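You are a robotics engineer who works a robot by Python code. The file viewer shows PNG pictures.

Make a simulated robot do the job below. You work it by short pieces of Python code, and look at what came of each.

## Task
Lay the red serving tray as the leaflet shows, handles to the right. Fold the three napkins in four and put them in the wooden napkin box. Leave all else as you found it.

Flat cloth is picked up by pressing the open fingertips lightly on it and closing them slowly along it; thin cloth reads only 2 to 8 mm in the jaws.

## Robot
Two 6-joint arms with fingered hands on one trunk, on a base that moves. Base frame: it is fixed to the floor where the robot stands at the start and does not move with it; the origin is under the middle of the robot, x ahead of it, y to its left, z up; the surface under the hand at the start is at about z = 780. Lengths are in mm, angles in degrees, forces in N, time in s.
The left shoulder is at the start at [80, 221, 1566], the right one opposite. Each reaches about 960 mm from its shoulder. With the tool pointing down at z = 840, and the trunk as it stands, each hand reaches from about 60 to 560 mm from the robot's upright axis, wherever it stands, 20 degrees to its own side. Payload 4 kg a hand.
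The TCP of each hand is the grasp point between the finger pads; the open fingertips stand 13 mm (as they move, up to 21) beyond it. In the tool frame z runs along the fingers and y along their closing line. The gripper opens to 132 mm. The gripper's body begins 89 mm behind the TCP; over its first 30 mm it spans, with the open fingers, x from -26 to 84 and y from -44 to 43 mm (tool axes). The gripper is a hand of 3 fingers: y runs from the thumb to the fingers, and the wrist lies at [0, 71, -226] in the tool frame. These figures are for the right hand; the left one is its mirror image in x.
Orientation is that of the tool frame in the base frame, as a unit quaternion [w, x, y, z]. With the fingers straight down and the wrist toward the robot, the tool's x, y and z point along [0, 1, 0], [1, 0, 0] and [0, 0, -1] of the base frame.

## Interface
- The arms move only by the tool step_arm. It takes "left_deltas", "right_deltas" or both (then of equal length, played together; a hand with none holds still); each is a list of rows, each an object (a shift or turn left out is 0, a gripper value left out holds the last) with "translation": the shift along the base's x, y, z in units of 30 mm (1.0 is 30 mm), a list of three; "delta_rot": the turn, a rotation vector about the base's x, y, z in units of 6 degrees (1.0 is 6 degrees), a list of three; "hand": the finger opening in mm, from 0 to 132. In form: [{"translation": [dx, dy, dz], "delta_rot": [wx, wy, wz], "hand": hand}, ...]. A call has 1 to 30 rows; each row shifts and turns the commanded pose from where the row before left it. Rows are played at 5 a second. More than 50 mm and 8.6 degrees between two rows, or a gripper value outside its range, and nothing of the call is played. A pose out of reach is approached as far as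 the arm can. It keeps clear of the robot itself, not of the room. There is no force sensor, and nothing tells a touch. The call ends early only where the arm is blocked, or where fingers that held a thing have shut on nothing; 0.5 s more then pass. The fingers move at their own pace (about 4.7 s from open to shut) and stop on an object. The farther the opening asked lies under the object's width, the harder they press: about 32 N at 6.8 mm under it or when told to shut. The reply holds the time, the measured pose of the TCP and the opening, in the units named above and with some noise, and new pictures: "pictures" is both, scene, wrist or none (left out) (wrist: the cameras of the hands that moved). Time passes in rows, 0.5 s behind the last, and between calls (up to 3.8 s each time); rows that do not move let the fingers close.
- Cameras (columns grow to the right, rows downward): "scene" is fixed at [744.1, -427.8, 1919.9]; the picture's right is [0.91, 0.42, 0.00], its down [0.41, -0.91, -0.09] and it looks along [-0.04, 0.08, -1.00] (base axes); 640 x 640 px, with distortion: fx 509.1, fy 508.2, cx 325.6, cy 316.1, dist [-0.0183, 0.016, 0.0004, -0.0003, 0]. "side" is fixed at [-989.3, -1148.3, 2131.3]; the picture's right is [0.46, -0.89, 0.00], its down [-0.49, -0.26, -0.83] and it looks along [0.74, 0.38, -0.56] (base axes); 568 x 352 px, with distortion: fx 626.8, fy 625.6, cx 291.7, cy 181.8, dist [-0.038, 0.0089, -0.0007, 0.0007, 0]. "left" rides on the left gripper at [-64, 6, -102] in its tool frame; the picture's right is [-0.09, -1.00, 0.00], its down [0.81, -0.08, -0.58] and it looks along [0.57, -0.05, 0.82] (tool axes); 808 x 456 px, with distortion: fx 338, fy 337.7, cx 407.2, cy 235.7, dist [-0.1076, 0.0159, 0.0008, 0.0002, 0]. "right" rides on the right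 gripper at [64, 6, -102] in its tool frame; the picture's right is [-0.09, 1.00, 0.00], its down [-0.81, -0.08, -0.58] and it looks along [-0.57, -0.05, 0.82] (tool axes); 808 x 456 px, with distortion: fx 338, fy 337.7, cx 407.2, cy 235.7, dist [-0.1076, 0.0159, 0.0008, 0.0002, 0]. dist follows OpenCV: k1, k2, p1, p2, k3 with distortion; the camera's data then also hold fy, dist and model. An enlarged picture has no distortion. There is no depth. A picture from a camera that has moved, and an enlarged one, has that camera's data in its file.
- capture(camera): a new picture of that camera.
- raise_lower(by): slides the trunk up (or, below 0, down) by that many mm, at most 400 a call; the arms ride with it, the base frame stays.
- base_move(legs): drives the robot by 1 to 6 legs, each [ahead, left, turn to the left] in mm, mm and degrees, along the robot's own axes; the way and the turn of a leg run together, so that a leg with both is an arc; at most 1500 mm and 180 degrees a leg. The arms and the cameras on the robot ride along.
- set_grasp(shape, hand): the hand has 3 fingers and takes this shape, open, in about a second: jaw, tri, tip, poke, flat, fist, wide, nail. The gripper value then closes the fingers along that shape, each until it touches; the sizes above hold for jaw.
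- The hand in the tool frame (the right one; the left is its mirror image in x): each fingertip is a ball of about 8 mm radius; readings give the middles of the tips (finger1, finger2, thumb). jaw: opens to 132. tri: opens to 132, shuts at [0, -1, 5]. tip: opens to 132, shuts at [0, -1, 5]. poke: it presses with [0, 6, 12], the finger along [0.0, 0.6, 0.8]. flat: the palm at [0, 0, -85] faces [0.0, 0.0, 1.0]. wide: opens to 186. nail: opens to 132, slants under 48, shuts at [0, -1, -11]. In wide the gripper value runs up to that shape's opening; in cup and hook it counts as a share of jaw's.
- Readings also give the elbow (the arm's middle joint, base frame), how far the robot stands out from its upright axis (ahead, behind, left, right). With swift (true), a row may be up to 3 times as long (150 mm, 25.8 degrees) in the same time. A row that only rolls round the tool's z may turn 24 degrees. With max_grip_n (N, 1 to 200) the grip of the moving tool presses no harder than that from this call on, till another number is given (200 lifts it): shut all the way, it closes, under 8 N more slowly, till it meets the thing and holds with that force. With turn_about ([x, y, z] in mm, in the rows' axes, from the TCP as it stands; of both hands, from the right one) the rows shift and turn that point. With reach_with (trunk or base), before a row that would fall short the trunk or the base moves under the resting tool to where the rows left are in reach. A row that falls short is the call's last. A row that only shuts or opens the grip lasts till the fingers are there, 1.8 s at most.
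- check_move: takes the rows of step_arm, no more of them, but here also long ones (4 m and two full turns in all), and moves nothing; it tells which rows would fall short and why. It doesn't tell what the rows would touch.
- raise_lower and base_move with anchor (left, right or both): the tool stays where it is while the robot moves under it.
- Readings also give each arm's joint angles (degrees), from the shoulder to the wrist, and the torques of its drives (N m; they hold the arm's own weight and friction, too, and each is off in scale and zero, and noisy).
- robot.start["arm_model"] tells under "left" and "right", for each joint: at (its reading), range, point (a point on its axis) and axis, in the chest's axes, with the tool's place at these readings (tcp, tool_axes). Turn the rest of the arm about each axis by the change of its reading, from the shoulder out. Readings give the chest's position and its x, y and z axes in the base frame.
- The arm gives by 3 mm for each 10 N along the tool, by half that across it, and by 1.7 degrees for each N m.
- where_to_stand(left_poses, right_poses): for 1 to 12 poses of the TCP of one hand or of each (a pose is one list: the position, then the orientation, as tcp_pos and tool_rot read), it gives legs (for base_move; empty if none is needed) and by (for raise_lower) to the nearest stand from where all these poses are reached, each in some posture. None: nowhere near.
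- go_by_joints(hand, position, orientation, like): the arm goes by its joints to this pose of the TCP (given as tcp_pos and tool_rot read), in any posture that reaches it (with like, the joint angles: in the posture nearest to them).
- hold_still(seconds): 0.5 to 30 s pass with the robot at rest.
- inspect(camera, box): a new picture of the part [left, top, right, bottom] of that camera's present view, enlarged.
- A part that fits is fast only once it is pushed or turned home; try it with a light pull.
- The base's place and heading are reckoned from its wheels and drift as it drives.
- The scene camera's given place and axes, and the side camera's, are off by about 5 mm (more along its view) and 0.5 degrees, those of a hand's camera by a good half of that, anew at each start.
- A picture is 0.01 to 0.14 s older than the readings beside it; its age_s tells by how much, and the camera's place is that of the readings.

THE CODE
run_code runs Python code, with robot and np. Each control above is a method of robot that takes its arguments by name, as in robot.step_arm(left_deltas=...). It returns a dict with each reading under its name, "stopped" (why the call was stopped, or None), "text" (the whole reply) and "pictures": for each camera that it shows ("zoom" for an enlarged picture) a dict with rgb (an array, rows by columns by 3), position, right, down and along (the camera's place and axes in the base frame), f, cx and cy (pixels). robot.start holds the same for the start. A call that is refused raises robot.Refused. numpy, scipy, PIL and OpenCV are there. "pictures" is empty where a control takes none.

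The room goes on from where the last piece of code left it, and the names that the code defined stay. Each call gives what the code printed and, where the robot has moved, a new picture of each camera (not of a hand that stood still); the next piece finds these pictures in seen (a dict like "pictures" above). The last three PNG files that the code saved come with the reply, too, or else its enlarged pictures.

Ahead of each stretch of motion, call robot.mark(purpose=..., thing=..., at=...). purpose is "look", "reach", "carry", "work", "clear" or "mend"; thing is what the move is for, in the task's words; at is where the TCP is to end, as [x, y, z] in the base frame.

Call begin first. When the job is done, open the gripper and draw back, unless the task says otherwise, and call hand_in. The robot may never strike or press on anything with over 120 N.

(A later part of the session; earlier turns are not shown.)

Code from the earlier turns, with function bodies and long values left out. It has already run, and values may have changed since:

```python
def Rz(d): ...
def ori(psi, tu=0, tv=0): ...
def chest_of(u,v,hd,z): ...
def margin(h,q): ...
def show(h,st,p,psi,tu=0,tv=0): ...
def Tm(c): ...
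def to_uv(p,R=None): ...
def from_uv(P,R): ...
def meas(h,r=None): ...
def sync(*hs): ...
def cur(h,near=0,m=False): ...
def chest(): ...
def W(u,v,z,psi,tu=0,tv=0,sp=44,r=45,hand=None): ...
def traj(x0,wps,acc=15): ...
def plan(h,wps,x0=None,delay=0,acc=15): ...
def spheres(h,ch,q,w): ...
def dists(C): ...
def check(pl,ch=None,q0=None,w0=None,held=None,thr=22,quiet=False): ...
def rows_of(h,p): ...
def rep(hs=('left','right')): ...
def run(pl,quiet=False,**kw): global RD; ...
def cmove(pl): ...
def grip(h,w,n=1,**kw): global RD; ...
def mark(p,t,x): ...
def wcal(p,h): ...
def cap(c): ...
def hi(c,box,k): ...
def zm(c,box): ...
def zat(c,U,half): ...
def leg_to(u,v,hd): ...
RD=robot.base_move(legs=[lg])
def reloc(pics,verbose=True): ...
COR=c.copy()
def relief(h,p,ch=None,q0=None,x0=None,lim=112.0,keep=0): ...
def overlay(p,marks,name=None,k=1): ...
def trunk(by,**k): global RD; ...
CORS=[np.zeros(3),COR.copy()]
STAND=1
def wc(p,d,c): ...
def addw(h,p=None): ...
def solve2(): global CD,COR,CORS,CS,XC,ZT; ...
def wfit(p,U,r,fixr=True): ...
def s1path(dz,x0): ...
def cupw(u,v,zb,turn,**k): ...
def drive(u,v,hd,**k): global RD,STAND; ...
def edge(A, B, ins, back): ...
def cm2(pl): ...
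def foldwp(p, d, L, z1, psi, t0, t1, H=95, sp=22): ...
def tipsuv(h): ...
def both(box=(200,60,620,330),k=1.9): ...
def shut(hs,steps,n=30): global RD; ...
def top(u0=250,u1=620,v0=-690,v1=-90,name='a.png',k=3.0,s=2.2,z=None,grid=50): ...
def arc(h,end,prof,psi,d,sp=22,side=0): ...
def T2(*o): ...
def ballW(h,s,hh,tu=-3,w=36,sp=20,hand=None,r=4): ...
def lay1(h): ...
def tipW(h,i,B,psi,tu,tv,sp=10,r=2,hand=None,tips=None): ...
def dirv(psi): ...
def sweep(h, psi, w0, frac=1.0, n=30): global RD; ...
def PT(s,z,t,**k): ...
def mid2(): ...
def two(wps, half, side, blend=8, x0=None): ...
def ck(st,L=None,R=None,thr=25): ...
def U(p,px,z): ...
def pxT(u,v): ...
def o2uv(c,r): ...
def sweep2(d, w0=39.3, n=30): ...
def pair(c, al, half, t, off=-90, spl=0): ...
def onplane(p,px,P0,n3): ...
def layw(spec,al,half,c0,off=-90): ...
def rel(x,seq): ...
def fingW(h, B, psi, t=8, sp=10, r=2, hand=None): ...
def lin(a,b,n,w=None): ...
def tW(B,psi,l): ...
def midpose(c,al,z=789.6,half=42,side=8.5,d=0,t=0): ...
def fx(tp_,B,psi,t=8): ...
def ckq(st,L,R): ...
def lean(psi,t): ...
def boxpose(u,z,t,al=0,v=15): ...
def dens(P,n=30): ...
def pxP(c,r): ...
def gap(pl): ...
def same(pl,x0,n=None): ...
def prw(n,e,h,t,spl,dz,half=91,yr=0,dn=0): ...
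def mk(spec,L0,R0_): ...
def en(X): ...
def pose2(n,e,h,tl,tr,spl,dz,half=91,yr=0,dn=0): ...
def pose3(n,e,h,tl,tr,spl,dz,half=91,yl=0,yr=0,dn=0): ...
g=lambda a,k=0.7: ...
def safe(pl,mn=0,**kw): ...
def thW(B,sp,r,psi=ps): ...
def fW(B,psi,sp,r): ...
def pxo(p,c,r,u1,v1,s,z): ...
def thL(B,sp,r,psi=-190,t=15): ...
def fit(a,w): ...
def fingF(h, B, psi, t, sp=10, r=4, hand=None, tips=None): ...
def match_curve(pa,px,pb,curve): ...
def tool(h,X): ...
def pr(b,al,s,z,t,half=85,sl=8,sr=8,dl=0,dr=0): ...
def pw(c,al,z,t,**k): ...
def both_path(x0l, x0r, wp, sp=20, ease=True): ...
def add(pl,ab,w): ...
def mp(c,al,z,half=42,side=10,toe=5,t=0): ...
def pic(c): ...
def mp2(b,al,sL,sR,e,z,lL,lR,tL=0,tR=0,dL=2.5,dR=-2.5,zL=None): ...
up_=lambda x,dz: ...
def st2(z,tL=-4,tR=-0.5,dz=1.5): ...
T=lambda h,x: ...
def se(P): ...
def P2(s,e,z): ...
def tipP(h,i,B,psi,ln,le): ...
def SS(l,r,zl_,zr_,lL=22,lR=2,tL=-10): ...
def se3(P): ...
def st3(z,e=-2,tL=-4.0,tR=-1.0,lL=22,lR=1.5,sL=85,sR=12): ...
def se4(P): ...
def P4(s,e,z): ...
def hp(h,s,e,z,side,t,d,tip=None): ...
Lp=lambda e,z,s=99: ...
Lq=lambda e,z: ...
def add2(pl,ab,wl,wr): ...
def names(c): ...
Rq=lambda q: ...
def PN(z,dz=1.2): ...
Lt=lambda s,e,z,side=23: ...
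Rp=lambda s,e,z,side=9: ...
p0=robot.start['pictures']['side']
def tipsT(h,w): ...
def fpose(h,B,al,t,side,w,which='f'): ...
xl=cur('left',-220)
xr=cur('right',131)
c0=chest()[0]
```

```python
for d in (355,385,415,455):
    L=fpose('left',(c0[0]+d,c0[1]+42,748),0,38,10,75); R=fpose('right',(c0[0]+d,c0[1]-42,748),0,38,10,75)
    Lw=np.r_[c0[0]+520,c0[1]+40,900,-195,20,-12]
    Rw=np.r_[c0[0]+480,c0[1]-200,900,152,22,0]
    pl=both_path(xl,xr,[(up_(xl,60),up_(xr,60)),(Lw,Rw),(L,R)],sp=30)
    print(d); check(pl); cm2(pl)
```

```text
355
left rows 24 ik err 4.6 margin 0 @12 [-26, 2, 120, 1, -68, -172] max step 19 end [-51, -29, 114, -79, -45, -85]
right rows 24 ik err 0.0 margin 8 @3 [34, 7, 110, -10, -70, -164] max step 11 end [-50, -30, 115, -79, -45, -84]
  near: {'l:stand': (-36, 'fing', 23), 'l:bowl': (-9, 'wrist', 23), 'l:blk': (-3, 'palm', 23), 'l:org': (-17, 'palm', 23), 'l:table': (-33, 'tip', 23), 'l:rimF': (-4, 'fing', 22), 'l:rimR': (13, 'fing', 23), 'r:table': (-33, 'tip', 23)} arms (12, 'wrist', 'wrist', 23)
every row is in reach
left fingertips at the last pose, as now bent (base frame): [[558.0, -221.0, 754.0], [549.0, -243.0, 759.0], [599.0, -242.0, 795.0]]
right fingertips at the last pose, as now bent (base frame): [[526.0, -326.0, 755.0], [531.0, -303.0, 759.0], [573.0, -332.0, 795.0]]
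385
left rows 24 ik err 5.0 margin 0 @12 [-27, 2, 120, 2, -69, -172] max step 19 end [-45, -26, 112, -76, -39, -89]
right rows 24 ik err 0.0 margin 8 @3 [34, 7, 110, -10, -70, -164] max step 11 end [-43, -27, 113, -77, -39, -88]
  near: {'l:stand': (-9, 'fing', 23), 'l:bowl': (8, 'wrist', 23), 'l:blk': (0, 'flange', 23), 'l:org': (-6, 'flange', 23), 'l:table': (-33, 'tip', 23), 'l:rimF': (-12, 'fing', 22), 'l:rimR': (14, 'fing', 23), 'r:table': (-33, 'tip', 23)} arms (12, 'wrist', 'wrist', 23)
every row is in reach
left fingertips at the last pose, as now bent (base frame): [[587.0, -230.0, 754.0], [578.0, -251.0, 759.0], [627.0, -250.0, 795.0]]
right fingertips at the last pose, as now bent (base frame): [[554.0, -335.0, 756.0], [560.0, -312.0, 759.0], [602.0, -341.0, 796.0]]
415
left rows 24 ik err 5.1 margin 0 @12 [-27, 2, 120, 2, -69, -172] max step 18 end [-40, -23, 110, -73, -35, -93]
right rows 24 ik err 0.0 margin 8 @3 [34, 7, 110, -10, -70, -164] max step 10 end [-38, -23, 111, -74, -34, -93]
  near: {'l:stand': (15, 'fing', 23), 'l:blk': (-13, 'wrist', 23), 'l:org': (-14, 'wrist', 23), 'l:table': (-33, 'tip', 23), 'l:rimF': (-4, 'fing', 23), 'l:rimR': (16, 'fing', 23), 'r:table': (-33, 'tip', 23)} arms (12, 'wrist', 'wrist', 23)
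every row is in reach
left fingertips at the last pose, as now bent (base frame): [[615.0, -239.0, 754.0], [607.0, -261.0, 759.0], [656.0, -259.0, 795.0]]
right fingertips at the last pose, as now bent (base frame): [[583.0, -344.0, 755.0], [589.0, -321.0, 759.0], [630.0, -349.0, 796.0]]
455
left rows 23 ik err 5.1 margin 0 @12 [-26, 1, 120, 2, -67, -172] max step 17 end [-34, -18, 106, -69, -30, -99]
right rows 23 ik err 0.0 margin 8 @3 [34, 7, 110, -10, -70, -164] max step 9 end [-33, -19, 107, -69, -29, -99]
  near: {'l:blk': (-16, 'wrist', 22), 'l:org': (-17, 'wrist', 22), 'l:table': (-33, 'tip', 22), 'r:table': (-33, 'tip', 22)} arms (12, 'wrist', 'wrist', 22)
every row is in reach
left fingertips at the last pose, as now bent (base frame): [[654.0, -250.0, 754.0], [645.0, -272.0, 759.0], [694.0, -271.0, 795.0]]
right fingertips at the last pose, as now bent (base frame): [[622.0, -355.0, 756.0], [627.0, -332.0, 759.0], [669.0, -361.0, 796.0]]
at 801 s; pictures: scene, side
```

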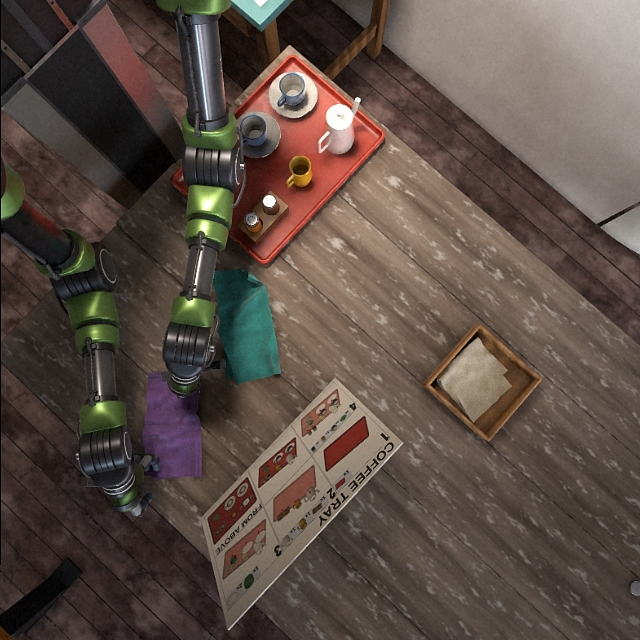

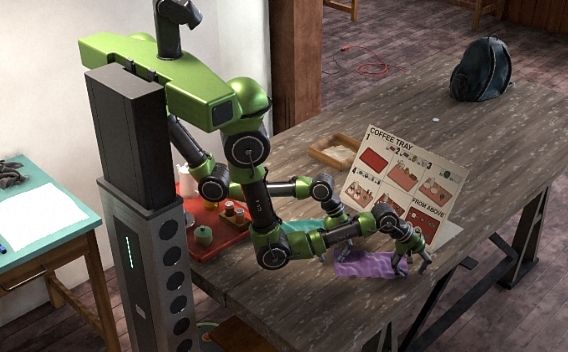

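```python
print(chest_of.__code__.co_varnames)
st=(-125,-420,0,1325)
ch=chest_of(*st) if chest_of.__code__.co_argcount==4 else chest_of(st)
print(ch)
# tractrix drag
def dragpath(B0,al0,B1,n=40,Lc=125,dir0=None,dir1=180):
    B0=np.array(B0,float);B1=np.array(B1,float);D=np.linalg.norm(B1-B0)
    m0=D*np.array(dirv(dir0))[:2];m1=D*np.array(dirv(dir1))[:2]
    t=np.linspace(0,1,n+1)[:,None]
    P=(2*t**3-3*t**2+1)*B0+(t**3-2*t**2+t)*m0+(-2*t**3+3*t**2)*B1+(t**3-t**2)*m1
    al=[al0]
    for a,b in zip(P[:-1],P[1:]):
        d=b-a;nn=np.array(dirv(al[-1]+90))[:2]
        al.append(al[-1]-np.degrees(d@nn/Lc))
    return P,np.array(al)
P,al=dragpath((623,-458),-47,(274,-440),dir0=160,dir1=186)
for p_,a_ in list(zip(P,al))[::4]: print(p_,round(a_,1))
Lw=np.r_[st[0]+450,st[1]+200,900,-180,30,-8]
for i in (0,10,20,40):
    print(ckq(st,Lw,fpose('right',(*P[i],786.5),al[i],26,0,44)))
```

```text
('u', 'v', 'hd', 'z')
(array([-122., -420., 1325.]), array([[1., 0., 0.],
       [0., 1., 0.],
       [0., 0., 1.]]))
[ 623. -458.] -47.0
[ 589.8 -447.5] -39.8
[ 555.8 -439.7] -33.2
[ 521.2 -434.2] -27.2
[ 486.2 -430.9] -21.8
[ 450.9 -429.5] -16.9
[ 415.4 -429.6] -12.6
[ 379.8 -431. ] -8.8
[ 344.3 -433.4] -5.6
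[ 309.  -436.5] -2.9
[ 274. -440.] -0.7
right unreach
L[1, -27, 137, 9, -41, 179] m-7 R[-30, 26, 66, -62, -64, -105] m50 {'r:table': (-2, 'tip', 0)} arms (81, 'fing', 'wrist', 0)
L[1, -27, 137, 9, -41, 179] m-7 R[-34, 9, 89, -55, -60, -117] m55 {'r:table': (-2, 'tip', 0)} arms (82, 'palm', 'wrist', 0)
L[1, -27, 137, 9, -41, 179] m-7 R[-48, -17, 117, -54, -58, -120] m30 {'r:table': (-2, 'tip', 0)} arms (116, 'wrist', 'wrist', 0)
at 801 s; pictures: none, as the robot has not moved
```

```python
for su in (-105,-125):
 for cz in (1325,1285,1245):
  for t in (26,36):
    st=(su,-430,0,cz)
    Lw=np.r_[st[0]+450,st[1]+150,880,-180,35,-10]
    print(su,cz,t,ckq(st,Lw,fpose('right',(*P[0],786.5),al[0],t,0,44))[:110])
```

```text
-105 1325 26 L[-12, -30, 133, -14, -28, -157] m14 R[-28, 50, 22, -70, -69, -79] m6 {'r:table': (-2, 'tip', 0)} arms (95, 'f
-105 1325 36 right unreach
-105 1285 26 L[-12, -29, 139, -11, -36, -160] m8 R[-28, 71, -16, -77, -65, -62] m-31 {'r:table': (-2, 'tip', 0)} arms (95, 
-105 1285 36 L[-12, -29, 139, -11, -36, -160] m8 R[-31, 67, -12, -85, -72, -58] m-27 {'r:table': (-2, 'tip', 0)} arms (64, 
-105 1245 26 L[-12, -26, 144, -9, -43, -162] m2 R[-28, 43, 50, -65, -77, -99] m33 {'r:table': (-2, 'tip', 0)} arms (91, 'fi
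-105 1245 36 L[-12, -26, 144, -9, -43, -162] m2 R[-31, 42, 47, -76, -78, -92] m31 {'r:table': (-2, 'tip', 0)} arms (64, 'fi
-125 1325 26 right unreach
-125 1325 36 right unreach
-125 1285 26 L[-12, -29, 139, -11, -36, -160] m8 R[-27, 65, -2, -74, -66, -70] m-17 {'r:table': (-2, 'tip', 0)} arms (112, 
-125 1285 36 right unreach
-125 1245 26 L[-12, -26, 144, -9, -43, -162] m2 R[-27, 75, -16, -76, -65, -65] m-32 {'r:table': (-2, 'tip', 0)} arms (112, 
-125 1245 36 L[-12, -26, 144, -9, -43, -162] m2 R[-30, 47, 38, -77, -76, -88] m21 {'r:table': (-2, 'tip', 0)} arms (73, 'fi
at 801 s; pictures: none, as the robot has not moved
```

```python
xl=cur('left',-220); xr=cur('right',131)
def sh(x,du=0,dv=0,dz=0): return x+np.array([du,dv,dz,0,0,0.])
for D in (150,200):
  for Rw in (np.r_[690,-690,900,125,12,-4.],np.r_[640,-720,900,118,10,-6.]):
    wp=[(xl,up_(xr,25)),(sh(xl,-25,8),sh(xr,0,-15,60)),(sh(xl,-D*0.5,18),Rw),(sh(xl,-D,20),Rw)]
    pl=both_path(xl,xr,wp,sp=16)
    check(pl); cm2(pl)
```

```text
left rows 16 ik err 0.0 margin 12 @0 [-54, 26, 72, 12, -67, -160] max step 3 end [-68, 12, 93, 4, -72, -145]
right rows 16 ik err 0.0 margin 5 @6 [39, 10, 109, -7, -70, -167] max step 2 end [44, 11, 110, -4, -71, -166]
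  near: {'l:table': (-1, 'tip', 7), 'r:table': (1, 'tip', 0)} arms (4, 'wrist', 'elbow', 15)
every row is in reach
left fingertips at the last pose, as now bent (base frame): [[300.0, -457.0, 794.0], [282.0, -470.0, 803.0], [322.0, -514.0, 788.0]]
right fingertips at the last pose, as now bent (base frame): [[447.0, -835.0, 888.0], [469.0, -828.0, 891.0], [476.0, -889.0, 901.0]]
left rows 19 ik err 0.0 margin 12 @0 [-54, 26, 72, 12, -67, -160] max step 3 end [-68, 12, 93, 4, -72, -145]
right rows 19 ik err 0.0 margin 5 @7 [41, 9, 109, -8, -70, -167] max step 2 end [50, 9, 113, -6, -72, -166]
  near: {'l:table': (-1, 'tip', 11), 'r:table': (1, 'tip', 0)} arms (14, 'wrist', 'elbow', 18)
every row is in reach
left fingertips at the last pose, as now bent (base frame): [[300.0, -457.0, 794.0], [282.0, -470.0, 803.0], [322.0, -514.0, 788.0]]
right fingertips at the last pose, as now bent (base frame): [[393.0, -847.0, 888.0], [416.0, -843.0, 891.0], [416.0, -904.0, 901.0]]
left rows 17 ik err 0.0 margin 12 @0 [-54, 26, 72, 12, -67, -160] max step 3 end [-74, 9, 97, 0, -72, -139]
right rows 17 ik err 0.0 margin 5 @6 [40, 10, 109, -6, -70, -167] max step 2 end [44, 11, 110, -4, -71, -166]
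  near: {'l:table': (-1, 'tip', 0), 'r:table': (2, 'tip', 0)} arms (-36, 'flange', 'elbow', 16)
left hand would fall short: row 15, 16, 17 (row 15: the arm would meet the other arm; short by 9.0 mm and 0.0 degrees; the last pose is in reach with the trunk moved by 150.0 mm; with reach_with the robot looks for a place from which the rows are in reach)
left fingertips at the last pose, as now bent (base frame): [[252.0, -443.0, 794.0], [234.0, -456.0, 803.0], [274.0, -499.0, 788.0]]
right fingertips at the last pose, as now bent (base frame): [[447.0, -835.0, 888.0], [469.0, -828.0, 891.0], [476.0, -889.0, 901.0]]
left rows 20 ik err 0.0 margin 12 @0 [-54, 26, 72, 12, -67, -160] max step 3 end [-74, 9, 97, 0, -72, -139]
right rows 20 ik err 0.0 margin 5 @6 [39, 9, 108, -8, -70, -167] max step 2 end [50, 9, 113, -6, -72, -166]
  near: {'l:table': (-1, 'tip', 8), 'r:table': (2, 'tip', 0)} arms (-27, 'flange', 'elbow', 19)
left hand would fall short: row 19, 20 (row 19: the arm would meet the other arm; short by 10.0 mm and 0.0 degrees; the last pose is in reach with the trunk moved by 150.0 mm; with reach_with the robot looks for a place from which the rows are in reach)
left fingertips at the last pose, as now bent (base frame): [[252.0, -442.0, 794.0], [234.0, -455.0, 803.0], [274.0, -499.0, 788.0]]
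right fingertips at the last pose, as now bent (base frame): [[393.0, -847.0, 889.0], [416.0, -843.0, 891.0], [416.0, -904.0, 901.0]]
at 801 s; pictures: scene, side
```

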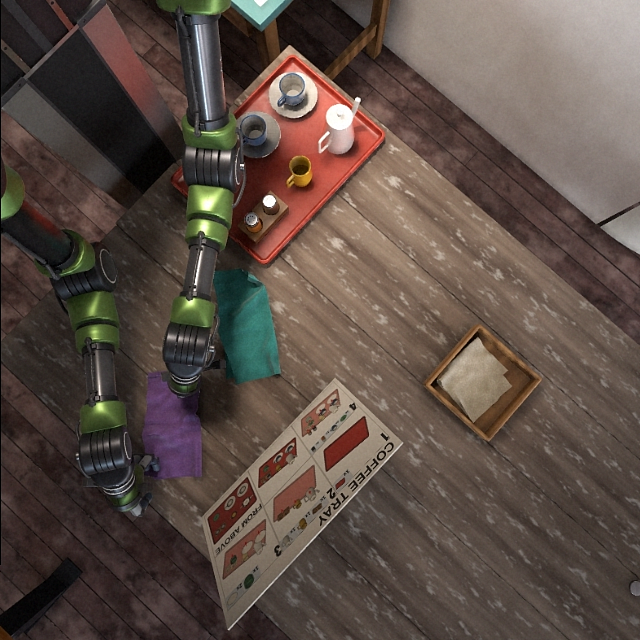

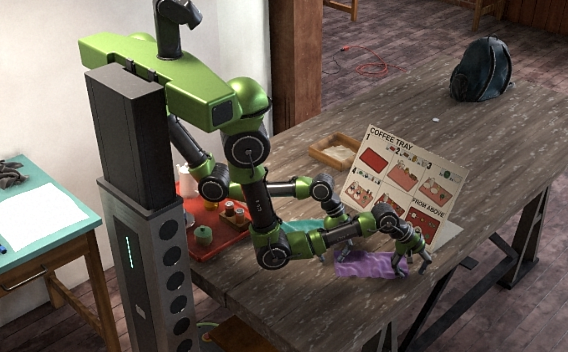

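```python
Rw=np.r_[665,-690,900,121,11,-5.]
wp=[(xl,up_(xr,25)),(sh(xl,-22,11),sh(xr,0,-12,58)),(sh(xl,-70,30),Rw),(sh(xl,-132,44),Rw)]
pl=both_path(xl,xr,wp,sp=14)
safe(pl,mn=20)
mark('work','purple napkin',sh(xl,-132,44)[:3])
run(pl)
top(350,820,-700,-150,name='t.png',k=2.2)
```

```text
left rows 18 ik err 0.0 margin 12 @0 [-54, 26, 72, 12, -67, -160] max step 3 end [-65, 9, 96, 5, -72, -148]
right rows 18 ik err 0.0 margin 6 @6 [37, 8, 108, -9, -69, -166] max step 2 end [45, 8, 114, -6, -72, -164]
  near: {'l:table': (-1, 'tip', 9), 'r:table': (1, 'tip', 0)} arms (35, 'wrist', 'elbow', 17)
left [ 451.6 -358.7  801.7  139.9  -23.    -8.9] off [ 2.1 -0.4  3.8 -0.1  0.6 -0.6] w 43.4 q [-65, 9, 98, 5, -72, -148]
right [ 665.4 -689.7  899.7  120.9   11.    -5. ] off [ 0.4  0.3 -0.3 -0.1  0.  -0. ] w 43.7 q [46, 8, 114, -6, -72, -164]
t 805.3 chest z 1324.7 stopped None
at 805 s; pictures: scene, right, left, side, t.png
```

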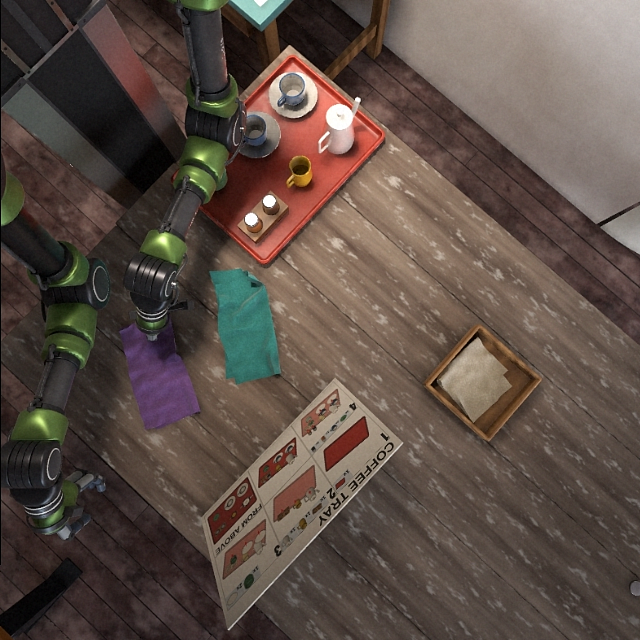

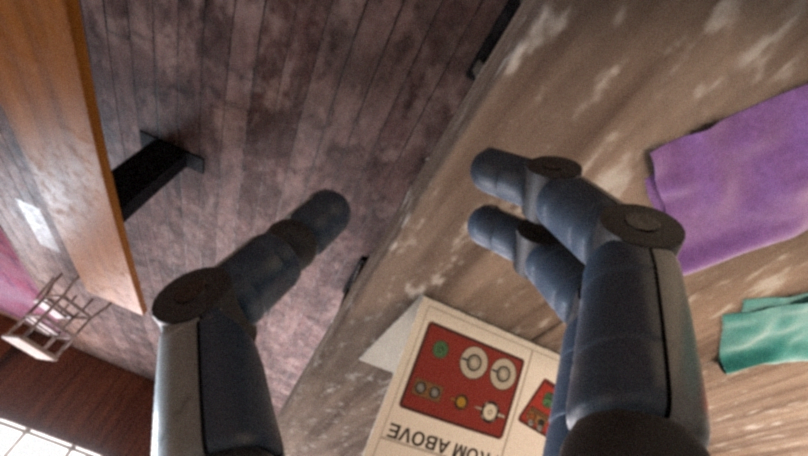

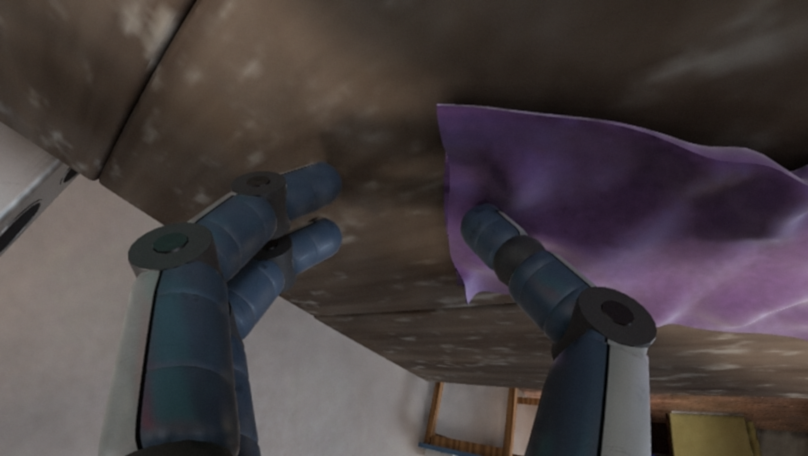

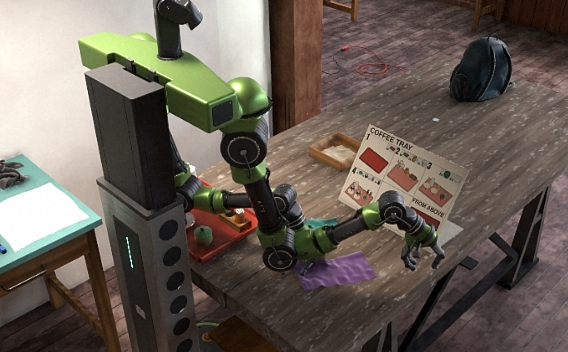

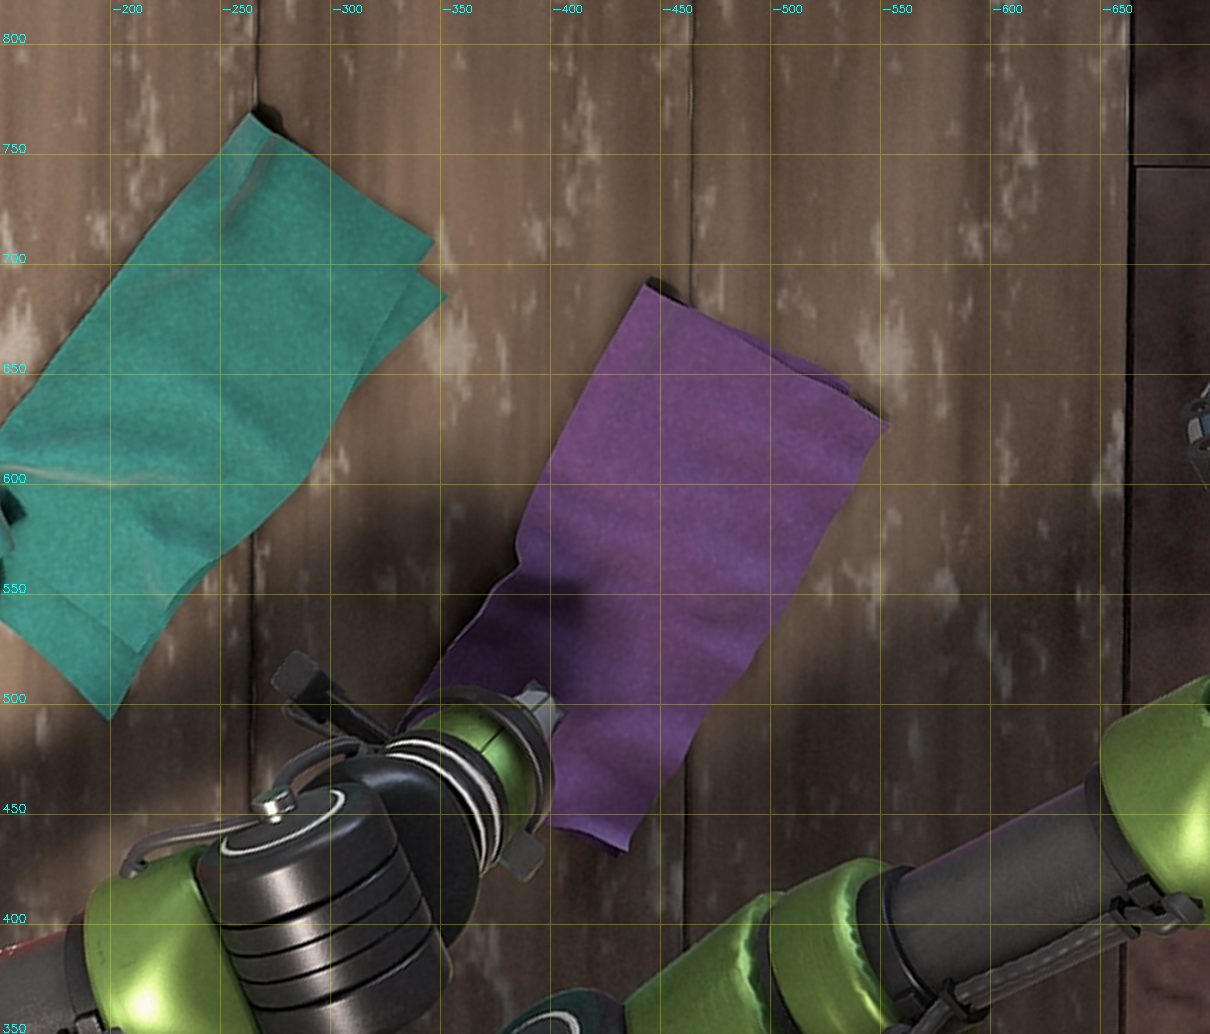

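```python
xl=cur('left',-220); xr=cur('right',121)
Ld=np.r_[c0[0]+460,c0[1]+130,985,-178,35,-10.]
Rd=np.r_[c0[0]+540,c0[1]-170,900,150,24,-10.]
wp=[(up_(xl,35),xr),(np.r_[520,-290,925,-200,-2,-12],np.r_[700,-620,900,126,14,-6]),(np.r_[620,-130,985,-182,22,-12],np.r_[745,-440,900,138,20,-8]),(Ld,Rd)]
pl=both_path(xl,xr,wp,sp=40)
safe(pl,mn=20); cm2(pl)
st=(-125,-400,0,1325)
P,al=dragpath((505,-408),-31,(274,-412),dir0=168,dir1=190)
print(P[::8],al[::8])
Lw=np.r_[st[0]+400,st[1]+150,860,-180,38,-10]
for i in (0,20,40): print(ckq(st,Lw,fpose('right',(*P[i],786.5),al[i],26,0,44)))
```

```text
left rows 16 ik err 0.0 margin 2 @14 [-21, -19, 145, -20, -54, -153] max step 9 end [-18, -20, 145, -16, -52, -155]
right rows 16 ik err 0.0 margin 8 @0 [45, 8, 114, -6, -72, -164] max step 6 end [-20, -3, 121, -47, -70, -131]
  near: {'l:table': (12, 'tip', 0)} arms (17, 'fing', 'elbow', 2)
Traceback (most recent call last):
  File "code363", line 6, in <module>
    safe(pl,mn=20); cm2(pl)
    ~~~~^^^^^^^^^^
  File "code235", line 6, in safe
    assert (m is None or int(m.group(1))>=mn) and max(errs)<2, 'not safe'
           ^^^^^^^^^^^^^^^^^^^^^^^^^^^^^^^^^^^^^^^^^^^^^^^^^^
AssertionError: not safe
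at 805 s; pictures: none, as the robot has not moved
```

```python
Ld=np.r_[c0[0]+490,c0[1]+130,975,-178,35,-10.]
wp=[(sh(xl,3,3,22),xr),(np.r_[545,-275,900,-200,-2,-12],np.r_[680,-670,900,123,12,-5]),(np.r_[650,-130,970,-182,22,-12],np.r_[745,-460,900,137,20,-8]),(Ld,Rd)]
pl=both_path(xl,xr,wp,sp=40)
safe(pl,mn=20); cm2(pl)
st=(-125,-400,0,1325)
P,al=dragpath((505,-408),-31,(274,-412),dir0=168,dir1=190)
print(P[::8],al[::8])
Lw=np.r_[st[0]+400,st[1]+150,860,-180,38,-10]
for i in (0,20,40): print(ckq(st,Lw,fpose('right',(*P[i],786.5),al[i],26,0,44)))
```

```text
left rows 17 ik err 0.0 margin 7 @14 [-24, -14, 140, -21, -56, -151] max step 8 end [-16, -16, 140, -14, -50, -157]
right rows 17 ik err 0.0 margin 8 @0 [45, 8, 114, -6, -72, -164] max step 7 end [-20, -3, 121, -47, -70, -131]
  near: {'l:table': (11, 'tip', 0)} arms (36, 'palm', 'elbow', 0)
every row is in reach
left fingertips at the last pose, as now bent (base frame): [[679.0, -170.0, 950.0], [671.0, -192.0, 955.0], [724.0, -190.0, 989.0]]
right fingertips at the last pose, as now bent (base frame): [[632.0, -477.0, 882.0], [650.0, -461.0, 883.0], [677.0, -509.0, 910.0]]
[[ 505.  -408. ]
 [ 459.3 -401. ]
 [ 413.  -398.6]
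 [ 366.4 -400.2]
 [ 319.9 -404.9]
 [ 274.  -412. ]] [-31.  -24.  -17.4 -11.3  -5.9  -1.2]
L[-18, -40, 132, -40, -19, -129] m14 R[-33, 21, 72, -62, -68, -105] m46 {'r:table': (-2, 'tip', 0)} arms (52, 'fing', 'wrist', 0)
L[-18, -40, 132, -40, -19, -129] m14 R[-40, 2, 98, -56, -63, -116] m48 {'r:table': (-2, 'tip', 0)} arms (33, 'palm', 'wrist', 0)
L[-18, -40, 132, -40, -19, -129] m14 R[-49, -16, 116, -54, -60, -119] m31 {'r:table': (-2, 'tip', 0)} arms (56, 'wrist', 'wrist', 0)
at 805 s; pictures: scene, side
```

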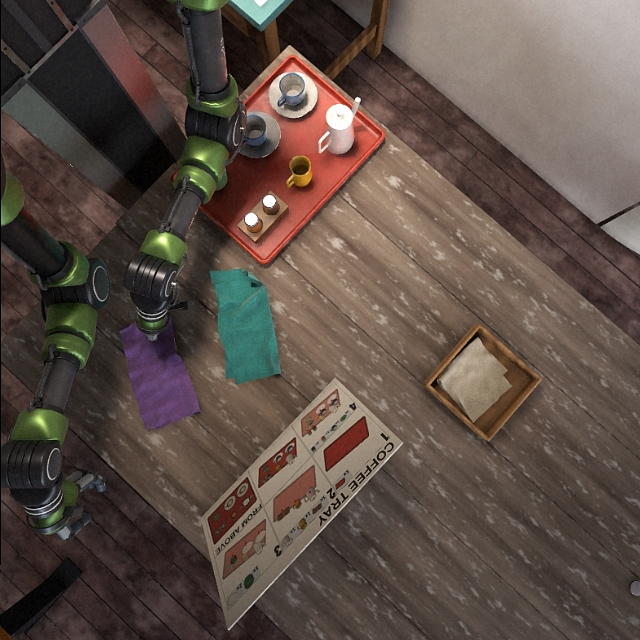

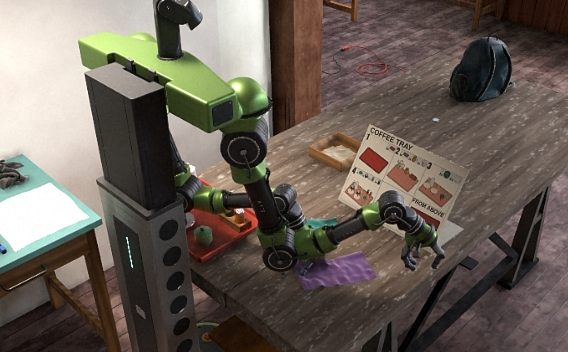

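```python
import dis
def drive2(pts,**k):
    global RD,STAND
    L=[np.array(leg_to(u,v,0),float) for u,v in pts]
    legs=[]; prev=np.zeros(3)
    for i,l in enumerate(L):
        d=l-prev
        if i<len(L)-1: d[2]=0; l=np.r_[l[:2],0]
        legs.append([float(x) for x in d]); prev=l
    print(legs)
    RD=robot.base_move(legs=legs,**k)
    CORS.append(COR.copy()); STAND=len(CORS)-1
    sync(); rep(); print(RD['robot x, y, heading'],chest()[0])
print([ (i.opname,i.argrepr) for i in dis.get_instructions(drive) if i.opname in('STORE_GLOBAL','LOAD_GLOBAL','LOAD_ATTR','BINARY_OP','LOAD_CONST')])
print(leg_to(-30,-109,0),leg_to(-125,-400,0))
```

```text
[('LOAD_GLOBAL', 'robot'), ('LOAD_ATTR', 'base_move'), ('LOAD_CONST', '()'), ('LOAD_CONST', "'legs'"), ('LOAD_GLOBAL', 'leg_to + NULL'), ('STORE_GLOBAL', 'RD'), ('LOAD_GLOBAL', 'CORS'), ('LOAD_ATTR', 'append + NULL|self'), ('LOAD_GLOBAL', 'COR'), ('LOAD_ATTR', 'copy + NULL|self'), ('LOAD_GLOBAL', 'len + NULL'), ('LOAD_GLOBAL', 'CORS'), ('LOAD_CONST', '1'), ('BINARY_OP', '-'), ('STORE_GLOBAL', 'STAND'), ('LOAD_GLOBAL', 'sync + NULL'), ('LOAD_GLOBAL', 'rep + NULL'), ('LOAD_GLOBAL', 'print + NULL'), ('LOAD_GLOBAL', 'chest + NULL'), ('LOAD_CONST', '0'), ('LOAD_GLOBAL', 'RD'), ('LOAD_CONST', "'robot x, y, heading'")]
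[-250.62507521725223, -1.141727204081685, -0.43260818249911637] [-346.7232125009222, -291.7816989671686, -0.43260818249911637]
at 805 s; pictures: none, as the robot has not moved
```

```python
mark('reach','purple napkin',(480,-395,800))
run(pl)
drive2([(-30,-109),(-125,-400)])
print(RD['stopped'])
addw('left');addw('right');solve2();sync();rep()
top(230,760,-680,-100,name='t.png',k=2.0)
```

```text
Traceback (most recent call last):
  File "code366", line 2, in <module>
    run(pl)
    ~~~^^^^
Refused: row 4 steps farther than a row can; nothing moved
at 805 s; pictures: scene, side
```

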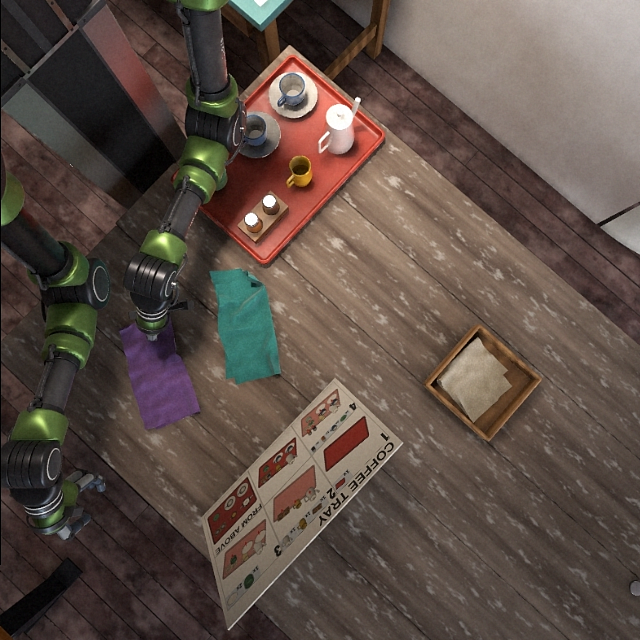

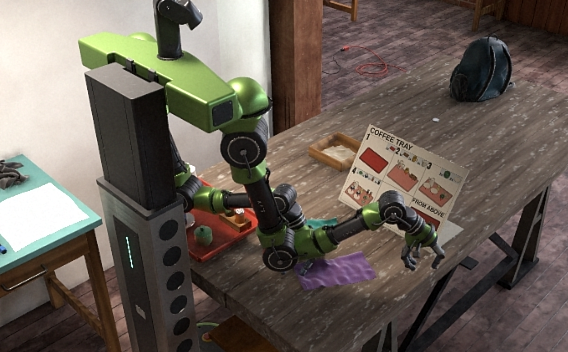

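```python
print(cur('left',-220),xl)
pl=both_path(xl,xr,wp,sp=33)
safe(pl,mn=20)
mark('reach','purple napkin',(480,-395,800))
run(pl)
drive2([(-30,-109),(-125,-400)])
print(RD['stopped'])
addw('left');addw('right');solve2();sync();rep()
top(230,760,-680,-100,name='t.png',k=2.0)
```

```text
[ 449.4 -358.3  797.9 -220.   -23.6   -8.4] [ 449.4 -358.3  797.9 -220.   -23.6   -8.4]
left rows 20 ik err 0.0 margin 7 @17 [-23, -15, 140, -20, -55, -151] max step 7 end [-16, -16, 140, -14, -50, -157]
right rows 20 ik err 0.0 margin 8 @0 [45, 8, 114, -6, -72, -164] max step 6 end [-20, -3, 121, -47, -70, -131]
  near: {'l:table': (9, 'tip', 0)} arms (37, 'fing', 'elbow', 1)
left [ 713.9   24.   973.9 -177.9   34.9   -9.8] off [-0.2  2.2 -1.1  0.1 -0.1  0.2] w 42.2 q [-16, -16, 141, -14, -50, -157]
right [ 763.7 -277.1  899.9  149.9   24.   -10. ] off [-0.3  1.1 -0.1 -0.1  0.  -0. ] w 43.7 q [-21, -4, 121, -47, -70, -131]
t 810.3 chest z 1324.7 stopped None
[[-250.52930092127852, -1.1129638291326647, 0.0], [-96.09813728366996, -290.6399717630869, -0.43260818249911637]]
left [ 383.3 -271.7  973.5 -178.1   34.8  -10.6] off [0. 0. 0. 0. 0. 0.] w 42.2 q [-16, -16, 141, -14, -50, -157]
right [ 431.1 -573.2  899.7  149.4   24.   -10.3] off [0. 0. 0. 0. 0. 0.] w 43.7 q [-20, -4, 121, -47, -70, -131]
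t 813.9 chest z 1324.7 stopped None
[-215.1, -349.8, -16.8] [-107.7 -396.3 1324.7]
None
left matches 24
right matches 43
[(77, [-0.2, 0.0], np.float64(0.4)), (70, [0.3, -0.1], np.float64(0.4)), (90, [-1.4, 0.2], np.float64(0.8)), (28, [-0.1, -0.7], np.float64(0.4)), (46, [1.3, 0.4], np.float64(0.9)), (11, [1.6, -0.1], np.float64(0.8)), (34, [0.1, -0.1], np.float64(0.1)), (186, [-0.9, 0.2], np.float64(0.5)), (96, [-0.6, 0.1], np.float64(0.4)), (37, [0.3, 0.0], np.float64(0.4)), (138, [-0.2, -0.0], np.float64(0.4)), (82, [0.3, -0.0], np.float64(0.3)), (88, [-0.6, 0.4], np.float64(0.7)), (136, [0.5, -0.4], np.float64(0.5)), (14, [-0.2, 0.0], np.float64(0.3)), (20, [0.2, -0.1], np.float64(0.4)), (9, [0.1, -0.2], np.float64(0.3)), (12, [1.3, 0.4], np.float64(1.4)), (24, [0.1, 0.0], np.float64(0.6)), (43, [-0.2, -0.1], np.float64(0.6))]
scene [-5.83, -6.32, -4.6, 0.4, 0.4, -0.02]
side [-0.38, 1.11, 9.19, -0.01, 0.26, 0.04]
left [1.79, -1.54, -1.15, 0.23, 0.08, -0.16]
right [0.64, 2.41, -1.62, -0.2, -0.15, 0.04]
z 781.9 cor [[0.95, -1.17, 0.21], [-1.01, -0.89, 0.0], [1.68, 4.88, -0.37], [2.31, 5.62, -0.55], [-2.04, 1.17, -0.23], [-6.1, -1.82, -0.09], [-0.13, 1.04, -0.8]]
left [ 385.5 -272.   973.5 -178.9   34.7  -11. ] off [0. 0. 0. 0. 0. 0.] w 42.2 q [-16, -16, 141, -14, -50, -157]
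right [ 429.5 -574.2  899.7  148.7   23.8  -10.6] off [0. 0. 0. 0. 0. 0.] w 43.7 q [-20, -4, 121, -47, -70, -131]
t 813.9 chest z 1324.7 stopped None
at 814 s; pictures: scene, right, left, side, t.png
```

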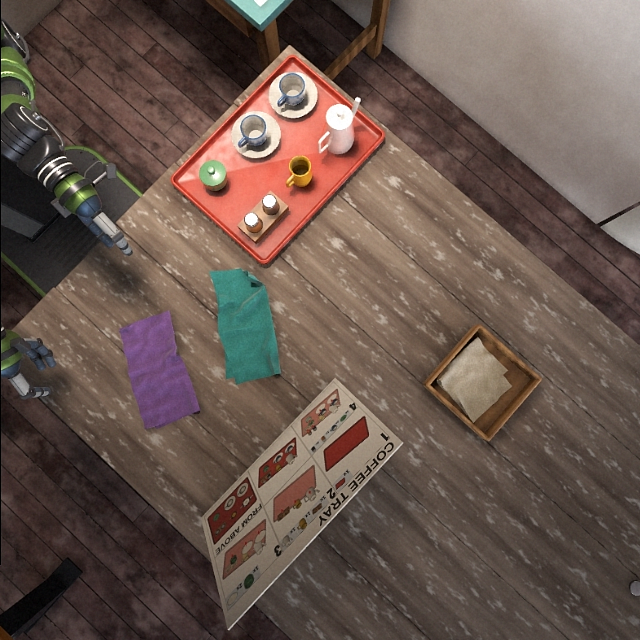

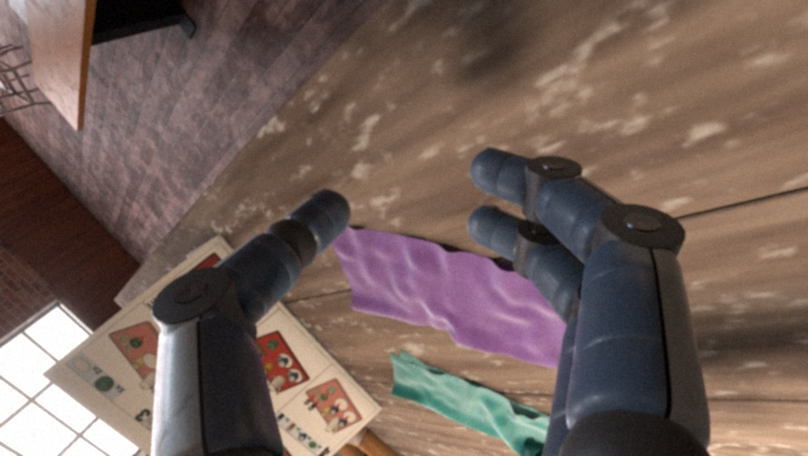

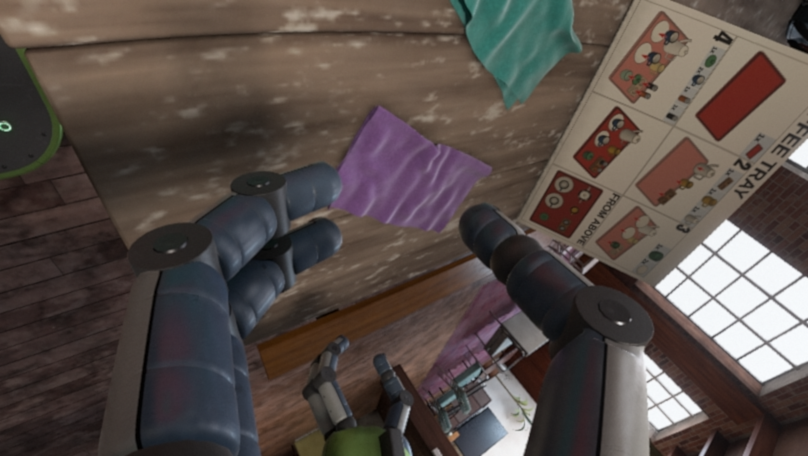

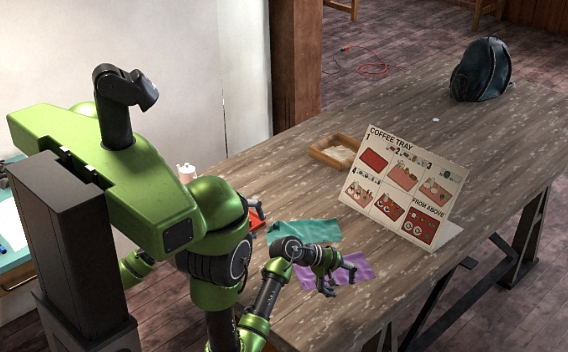

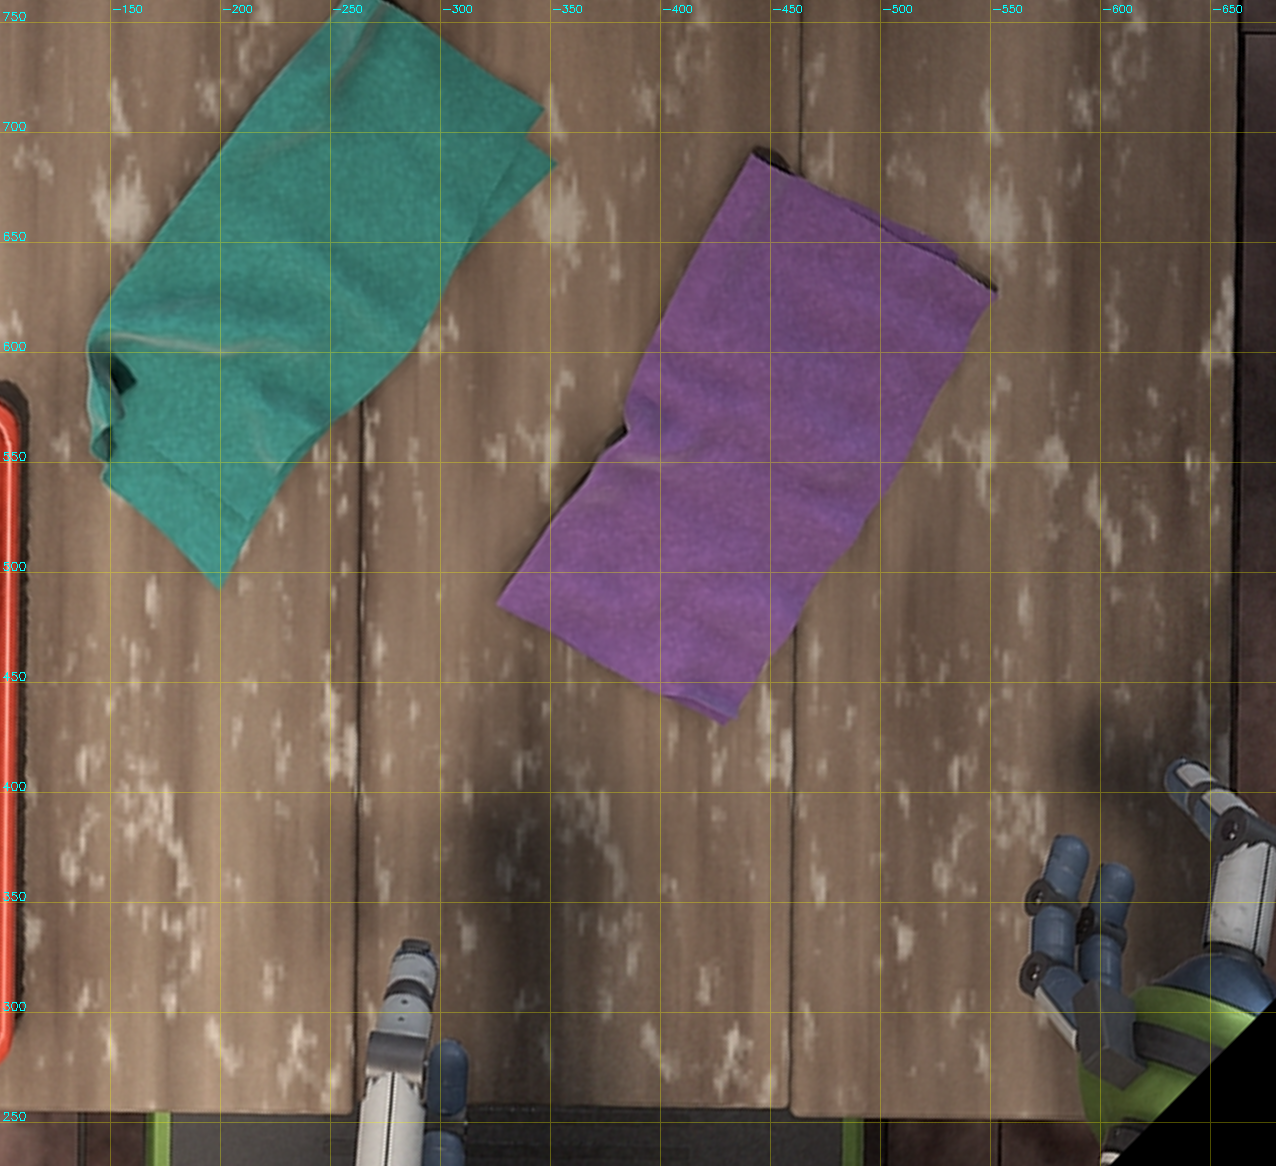

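```python
xl=cur('left',-180); xr=cur('right',149)
P,al=dragpath((506.5,-406.5),-30,(274,-402),dir0=164,dir1=192)
al=al[0]+(al-al[0])*(0-al[0])/(al[-1]-al[0])
F=lambda B,a,z=786.3,t=26: fpose('right',(B[0],B[1],z),a,t,0,44)
p0_=F(P[0],al[0])
plA={'right':plan('right',[W(*(up_(p0_,28)+[-8,-10,0,0,0,0]),sp=36,r=14),W(*up_(p0_,7),sp=14,r=2),W(*p0_,sp=4,r=1)],x0=xr)}
Lw=np.r_[300,-232,880,-180,38,-10.]
plA['left']=plan('left',[W(*Lw,sp=20,hand=75)],x0=xl)
idx=np.round(40*np.interp(np.arange(1,21),[0,1,2,18,19,20],[0,.015,.055,.945,.985,1])).astype(int)
tt=40*np.interp(np.arange(1,21),[0,1,2,18,19,20],[0,.015,.055,.945,.985,1])
drag=[(F((np.interp(t,range(41),P[:,0]),np.interp(t,range(41),P[:,1])),np.interp(t,range(41),al)),None) for t in tt]
pl={'right':plA['right']+drag,'left':plA['left']}
print(len(plA['right']),len(plA['left']))
safe(pl,mn=20); cm2(pl)
```

```text
11 9
left rows 9 ik err 0.0 margin 7 @0 [-16, -17, 140, -14, -49, -156] max step 4 end [-12, -39, 136, -22, -20, -148]
right rows 31 ik err 0.0 margin 28 @0 [-21, -3, 119, -47, -69, -130] max step 7 end [-52, -17, 117, -55, -60, -118]
  near: {'r:table': (-3, 'tip', 10)} arms (32, 'palm', 'wrist', 20)
every row is in reach
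left fingertips at the last pose, as now bent (base frame): [[206.0, -295.0, 856.0], [198.0, -317.0, 860.0], [249.0, -316.0, 896.0]]
right fingertips at the last pose, as now bent (base frame): [[146.0, -476.0, 787.0], [154.0, -454.0, 787.0], [202.0, -480.0, 814.0]]
at 814 s; pictures: scene, side
```

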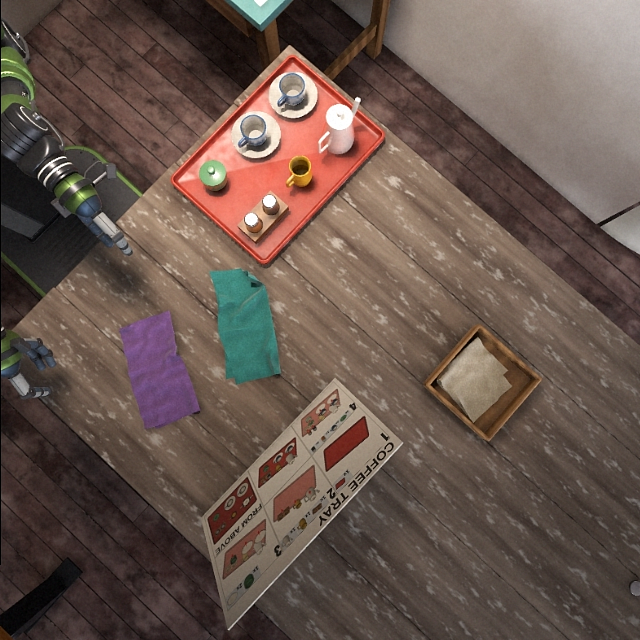

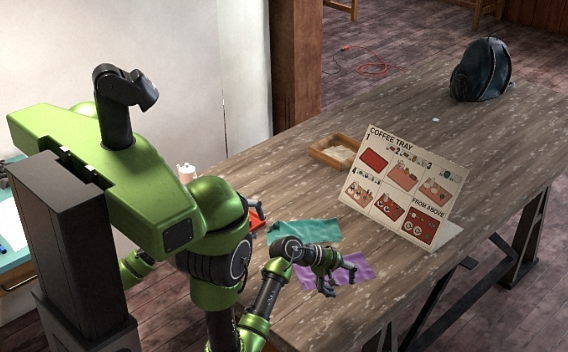

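```python
mark('reach','purple napkin',p0_[:3])
run(plA)
print(tipsuv('right'))
```

```text
right [ 526.9 -420.   805.3  149.8   22.5  -12.9] off [-0.9 -1.2  1.2 -0.2  0.   0.1] w 43.4 q [-34, 19, 77, -61, -68, -107]
left [ 298.6 -233.5  880.3 -180.    37.8   -9.7] off [-1.4 -1.5  0.3 -0.  -0.2  0.3] w 76.0 q [-12, -40, 136, -22, -20, -148]
t 816.7 chest z 1324.8 stopped None
[[ 500.3 -417.9  787.8]
 [ 512.3 -397.1  789.1]
 [ 552.3 -434.9  815.1]]
at 817 s; pictures: scene, right, left, side
```

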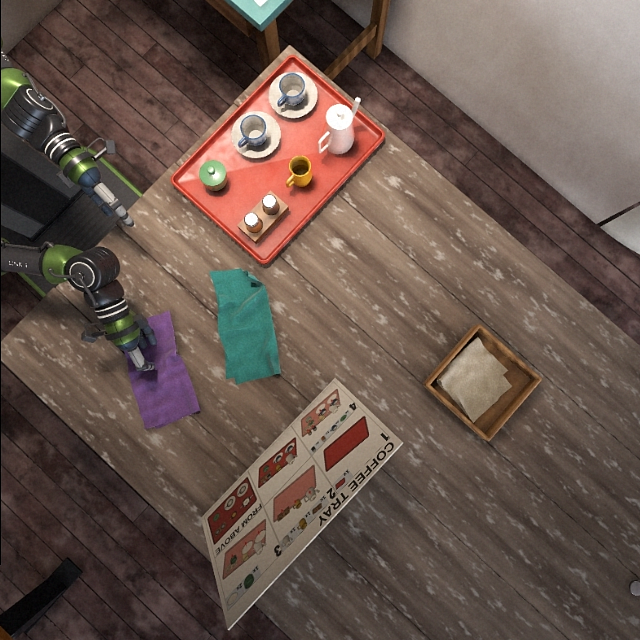

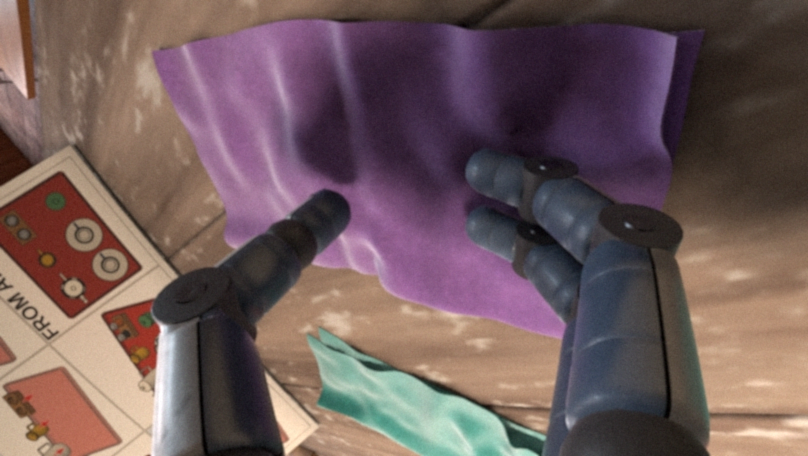

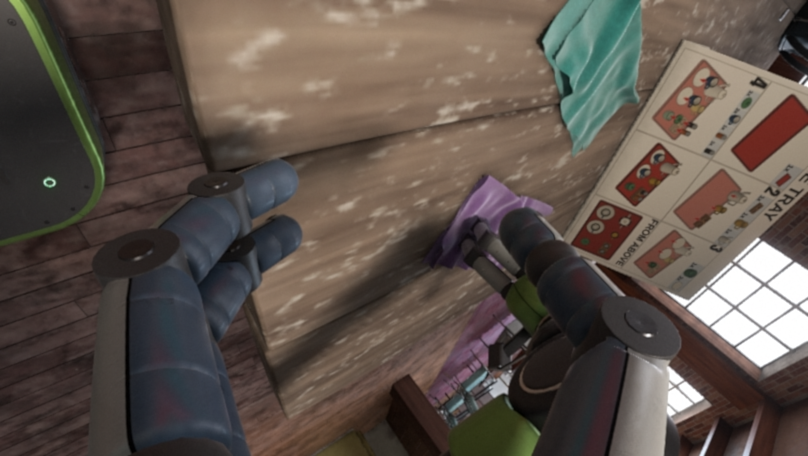

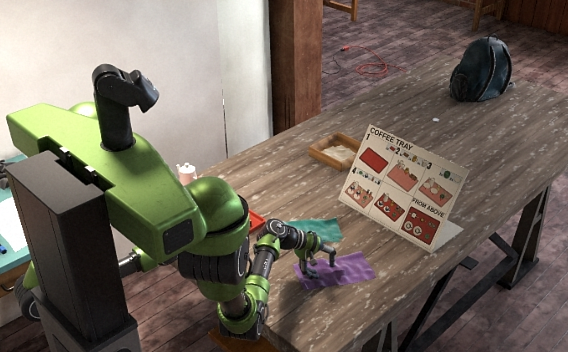

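```python
pl={'right':[(up_(x,-1.0),None) for x,_ in drag]}
mark('work','purple napkin',drag[-1][0][:3])
run(pl)
print(tipsuv('right'))
top(190,520,-520,-220,name='t.png',k=3.0)
```

```text
right [ 298.7 -402.9  806.4  179.8   26.     0.3] off [ 0.  -0.9  3.3 -0.2 -0.   0.3] w 43.7 q [-52, -17, 117, -55, -61, -118]
t 821.2 chest z 1324.7 stopped None
[[ 274.1 -415.1  788.9]
 [ 273.1 -390.8  789.1]
 [ 328.1 -403.1  816.2]]
at 821 s; pictures: scene, right, side, t.png
```

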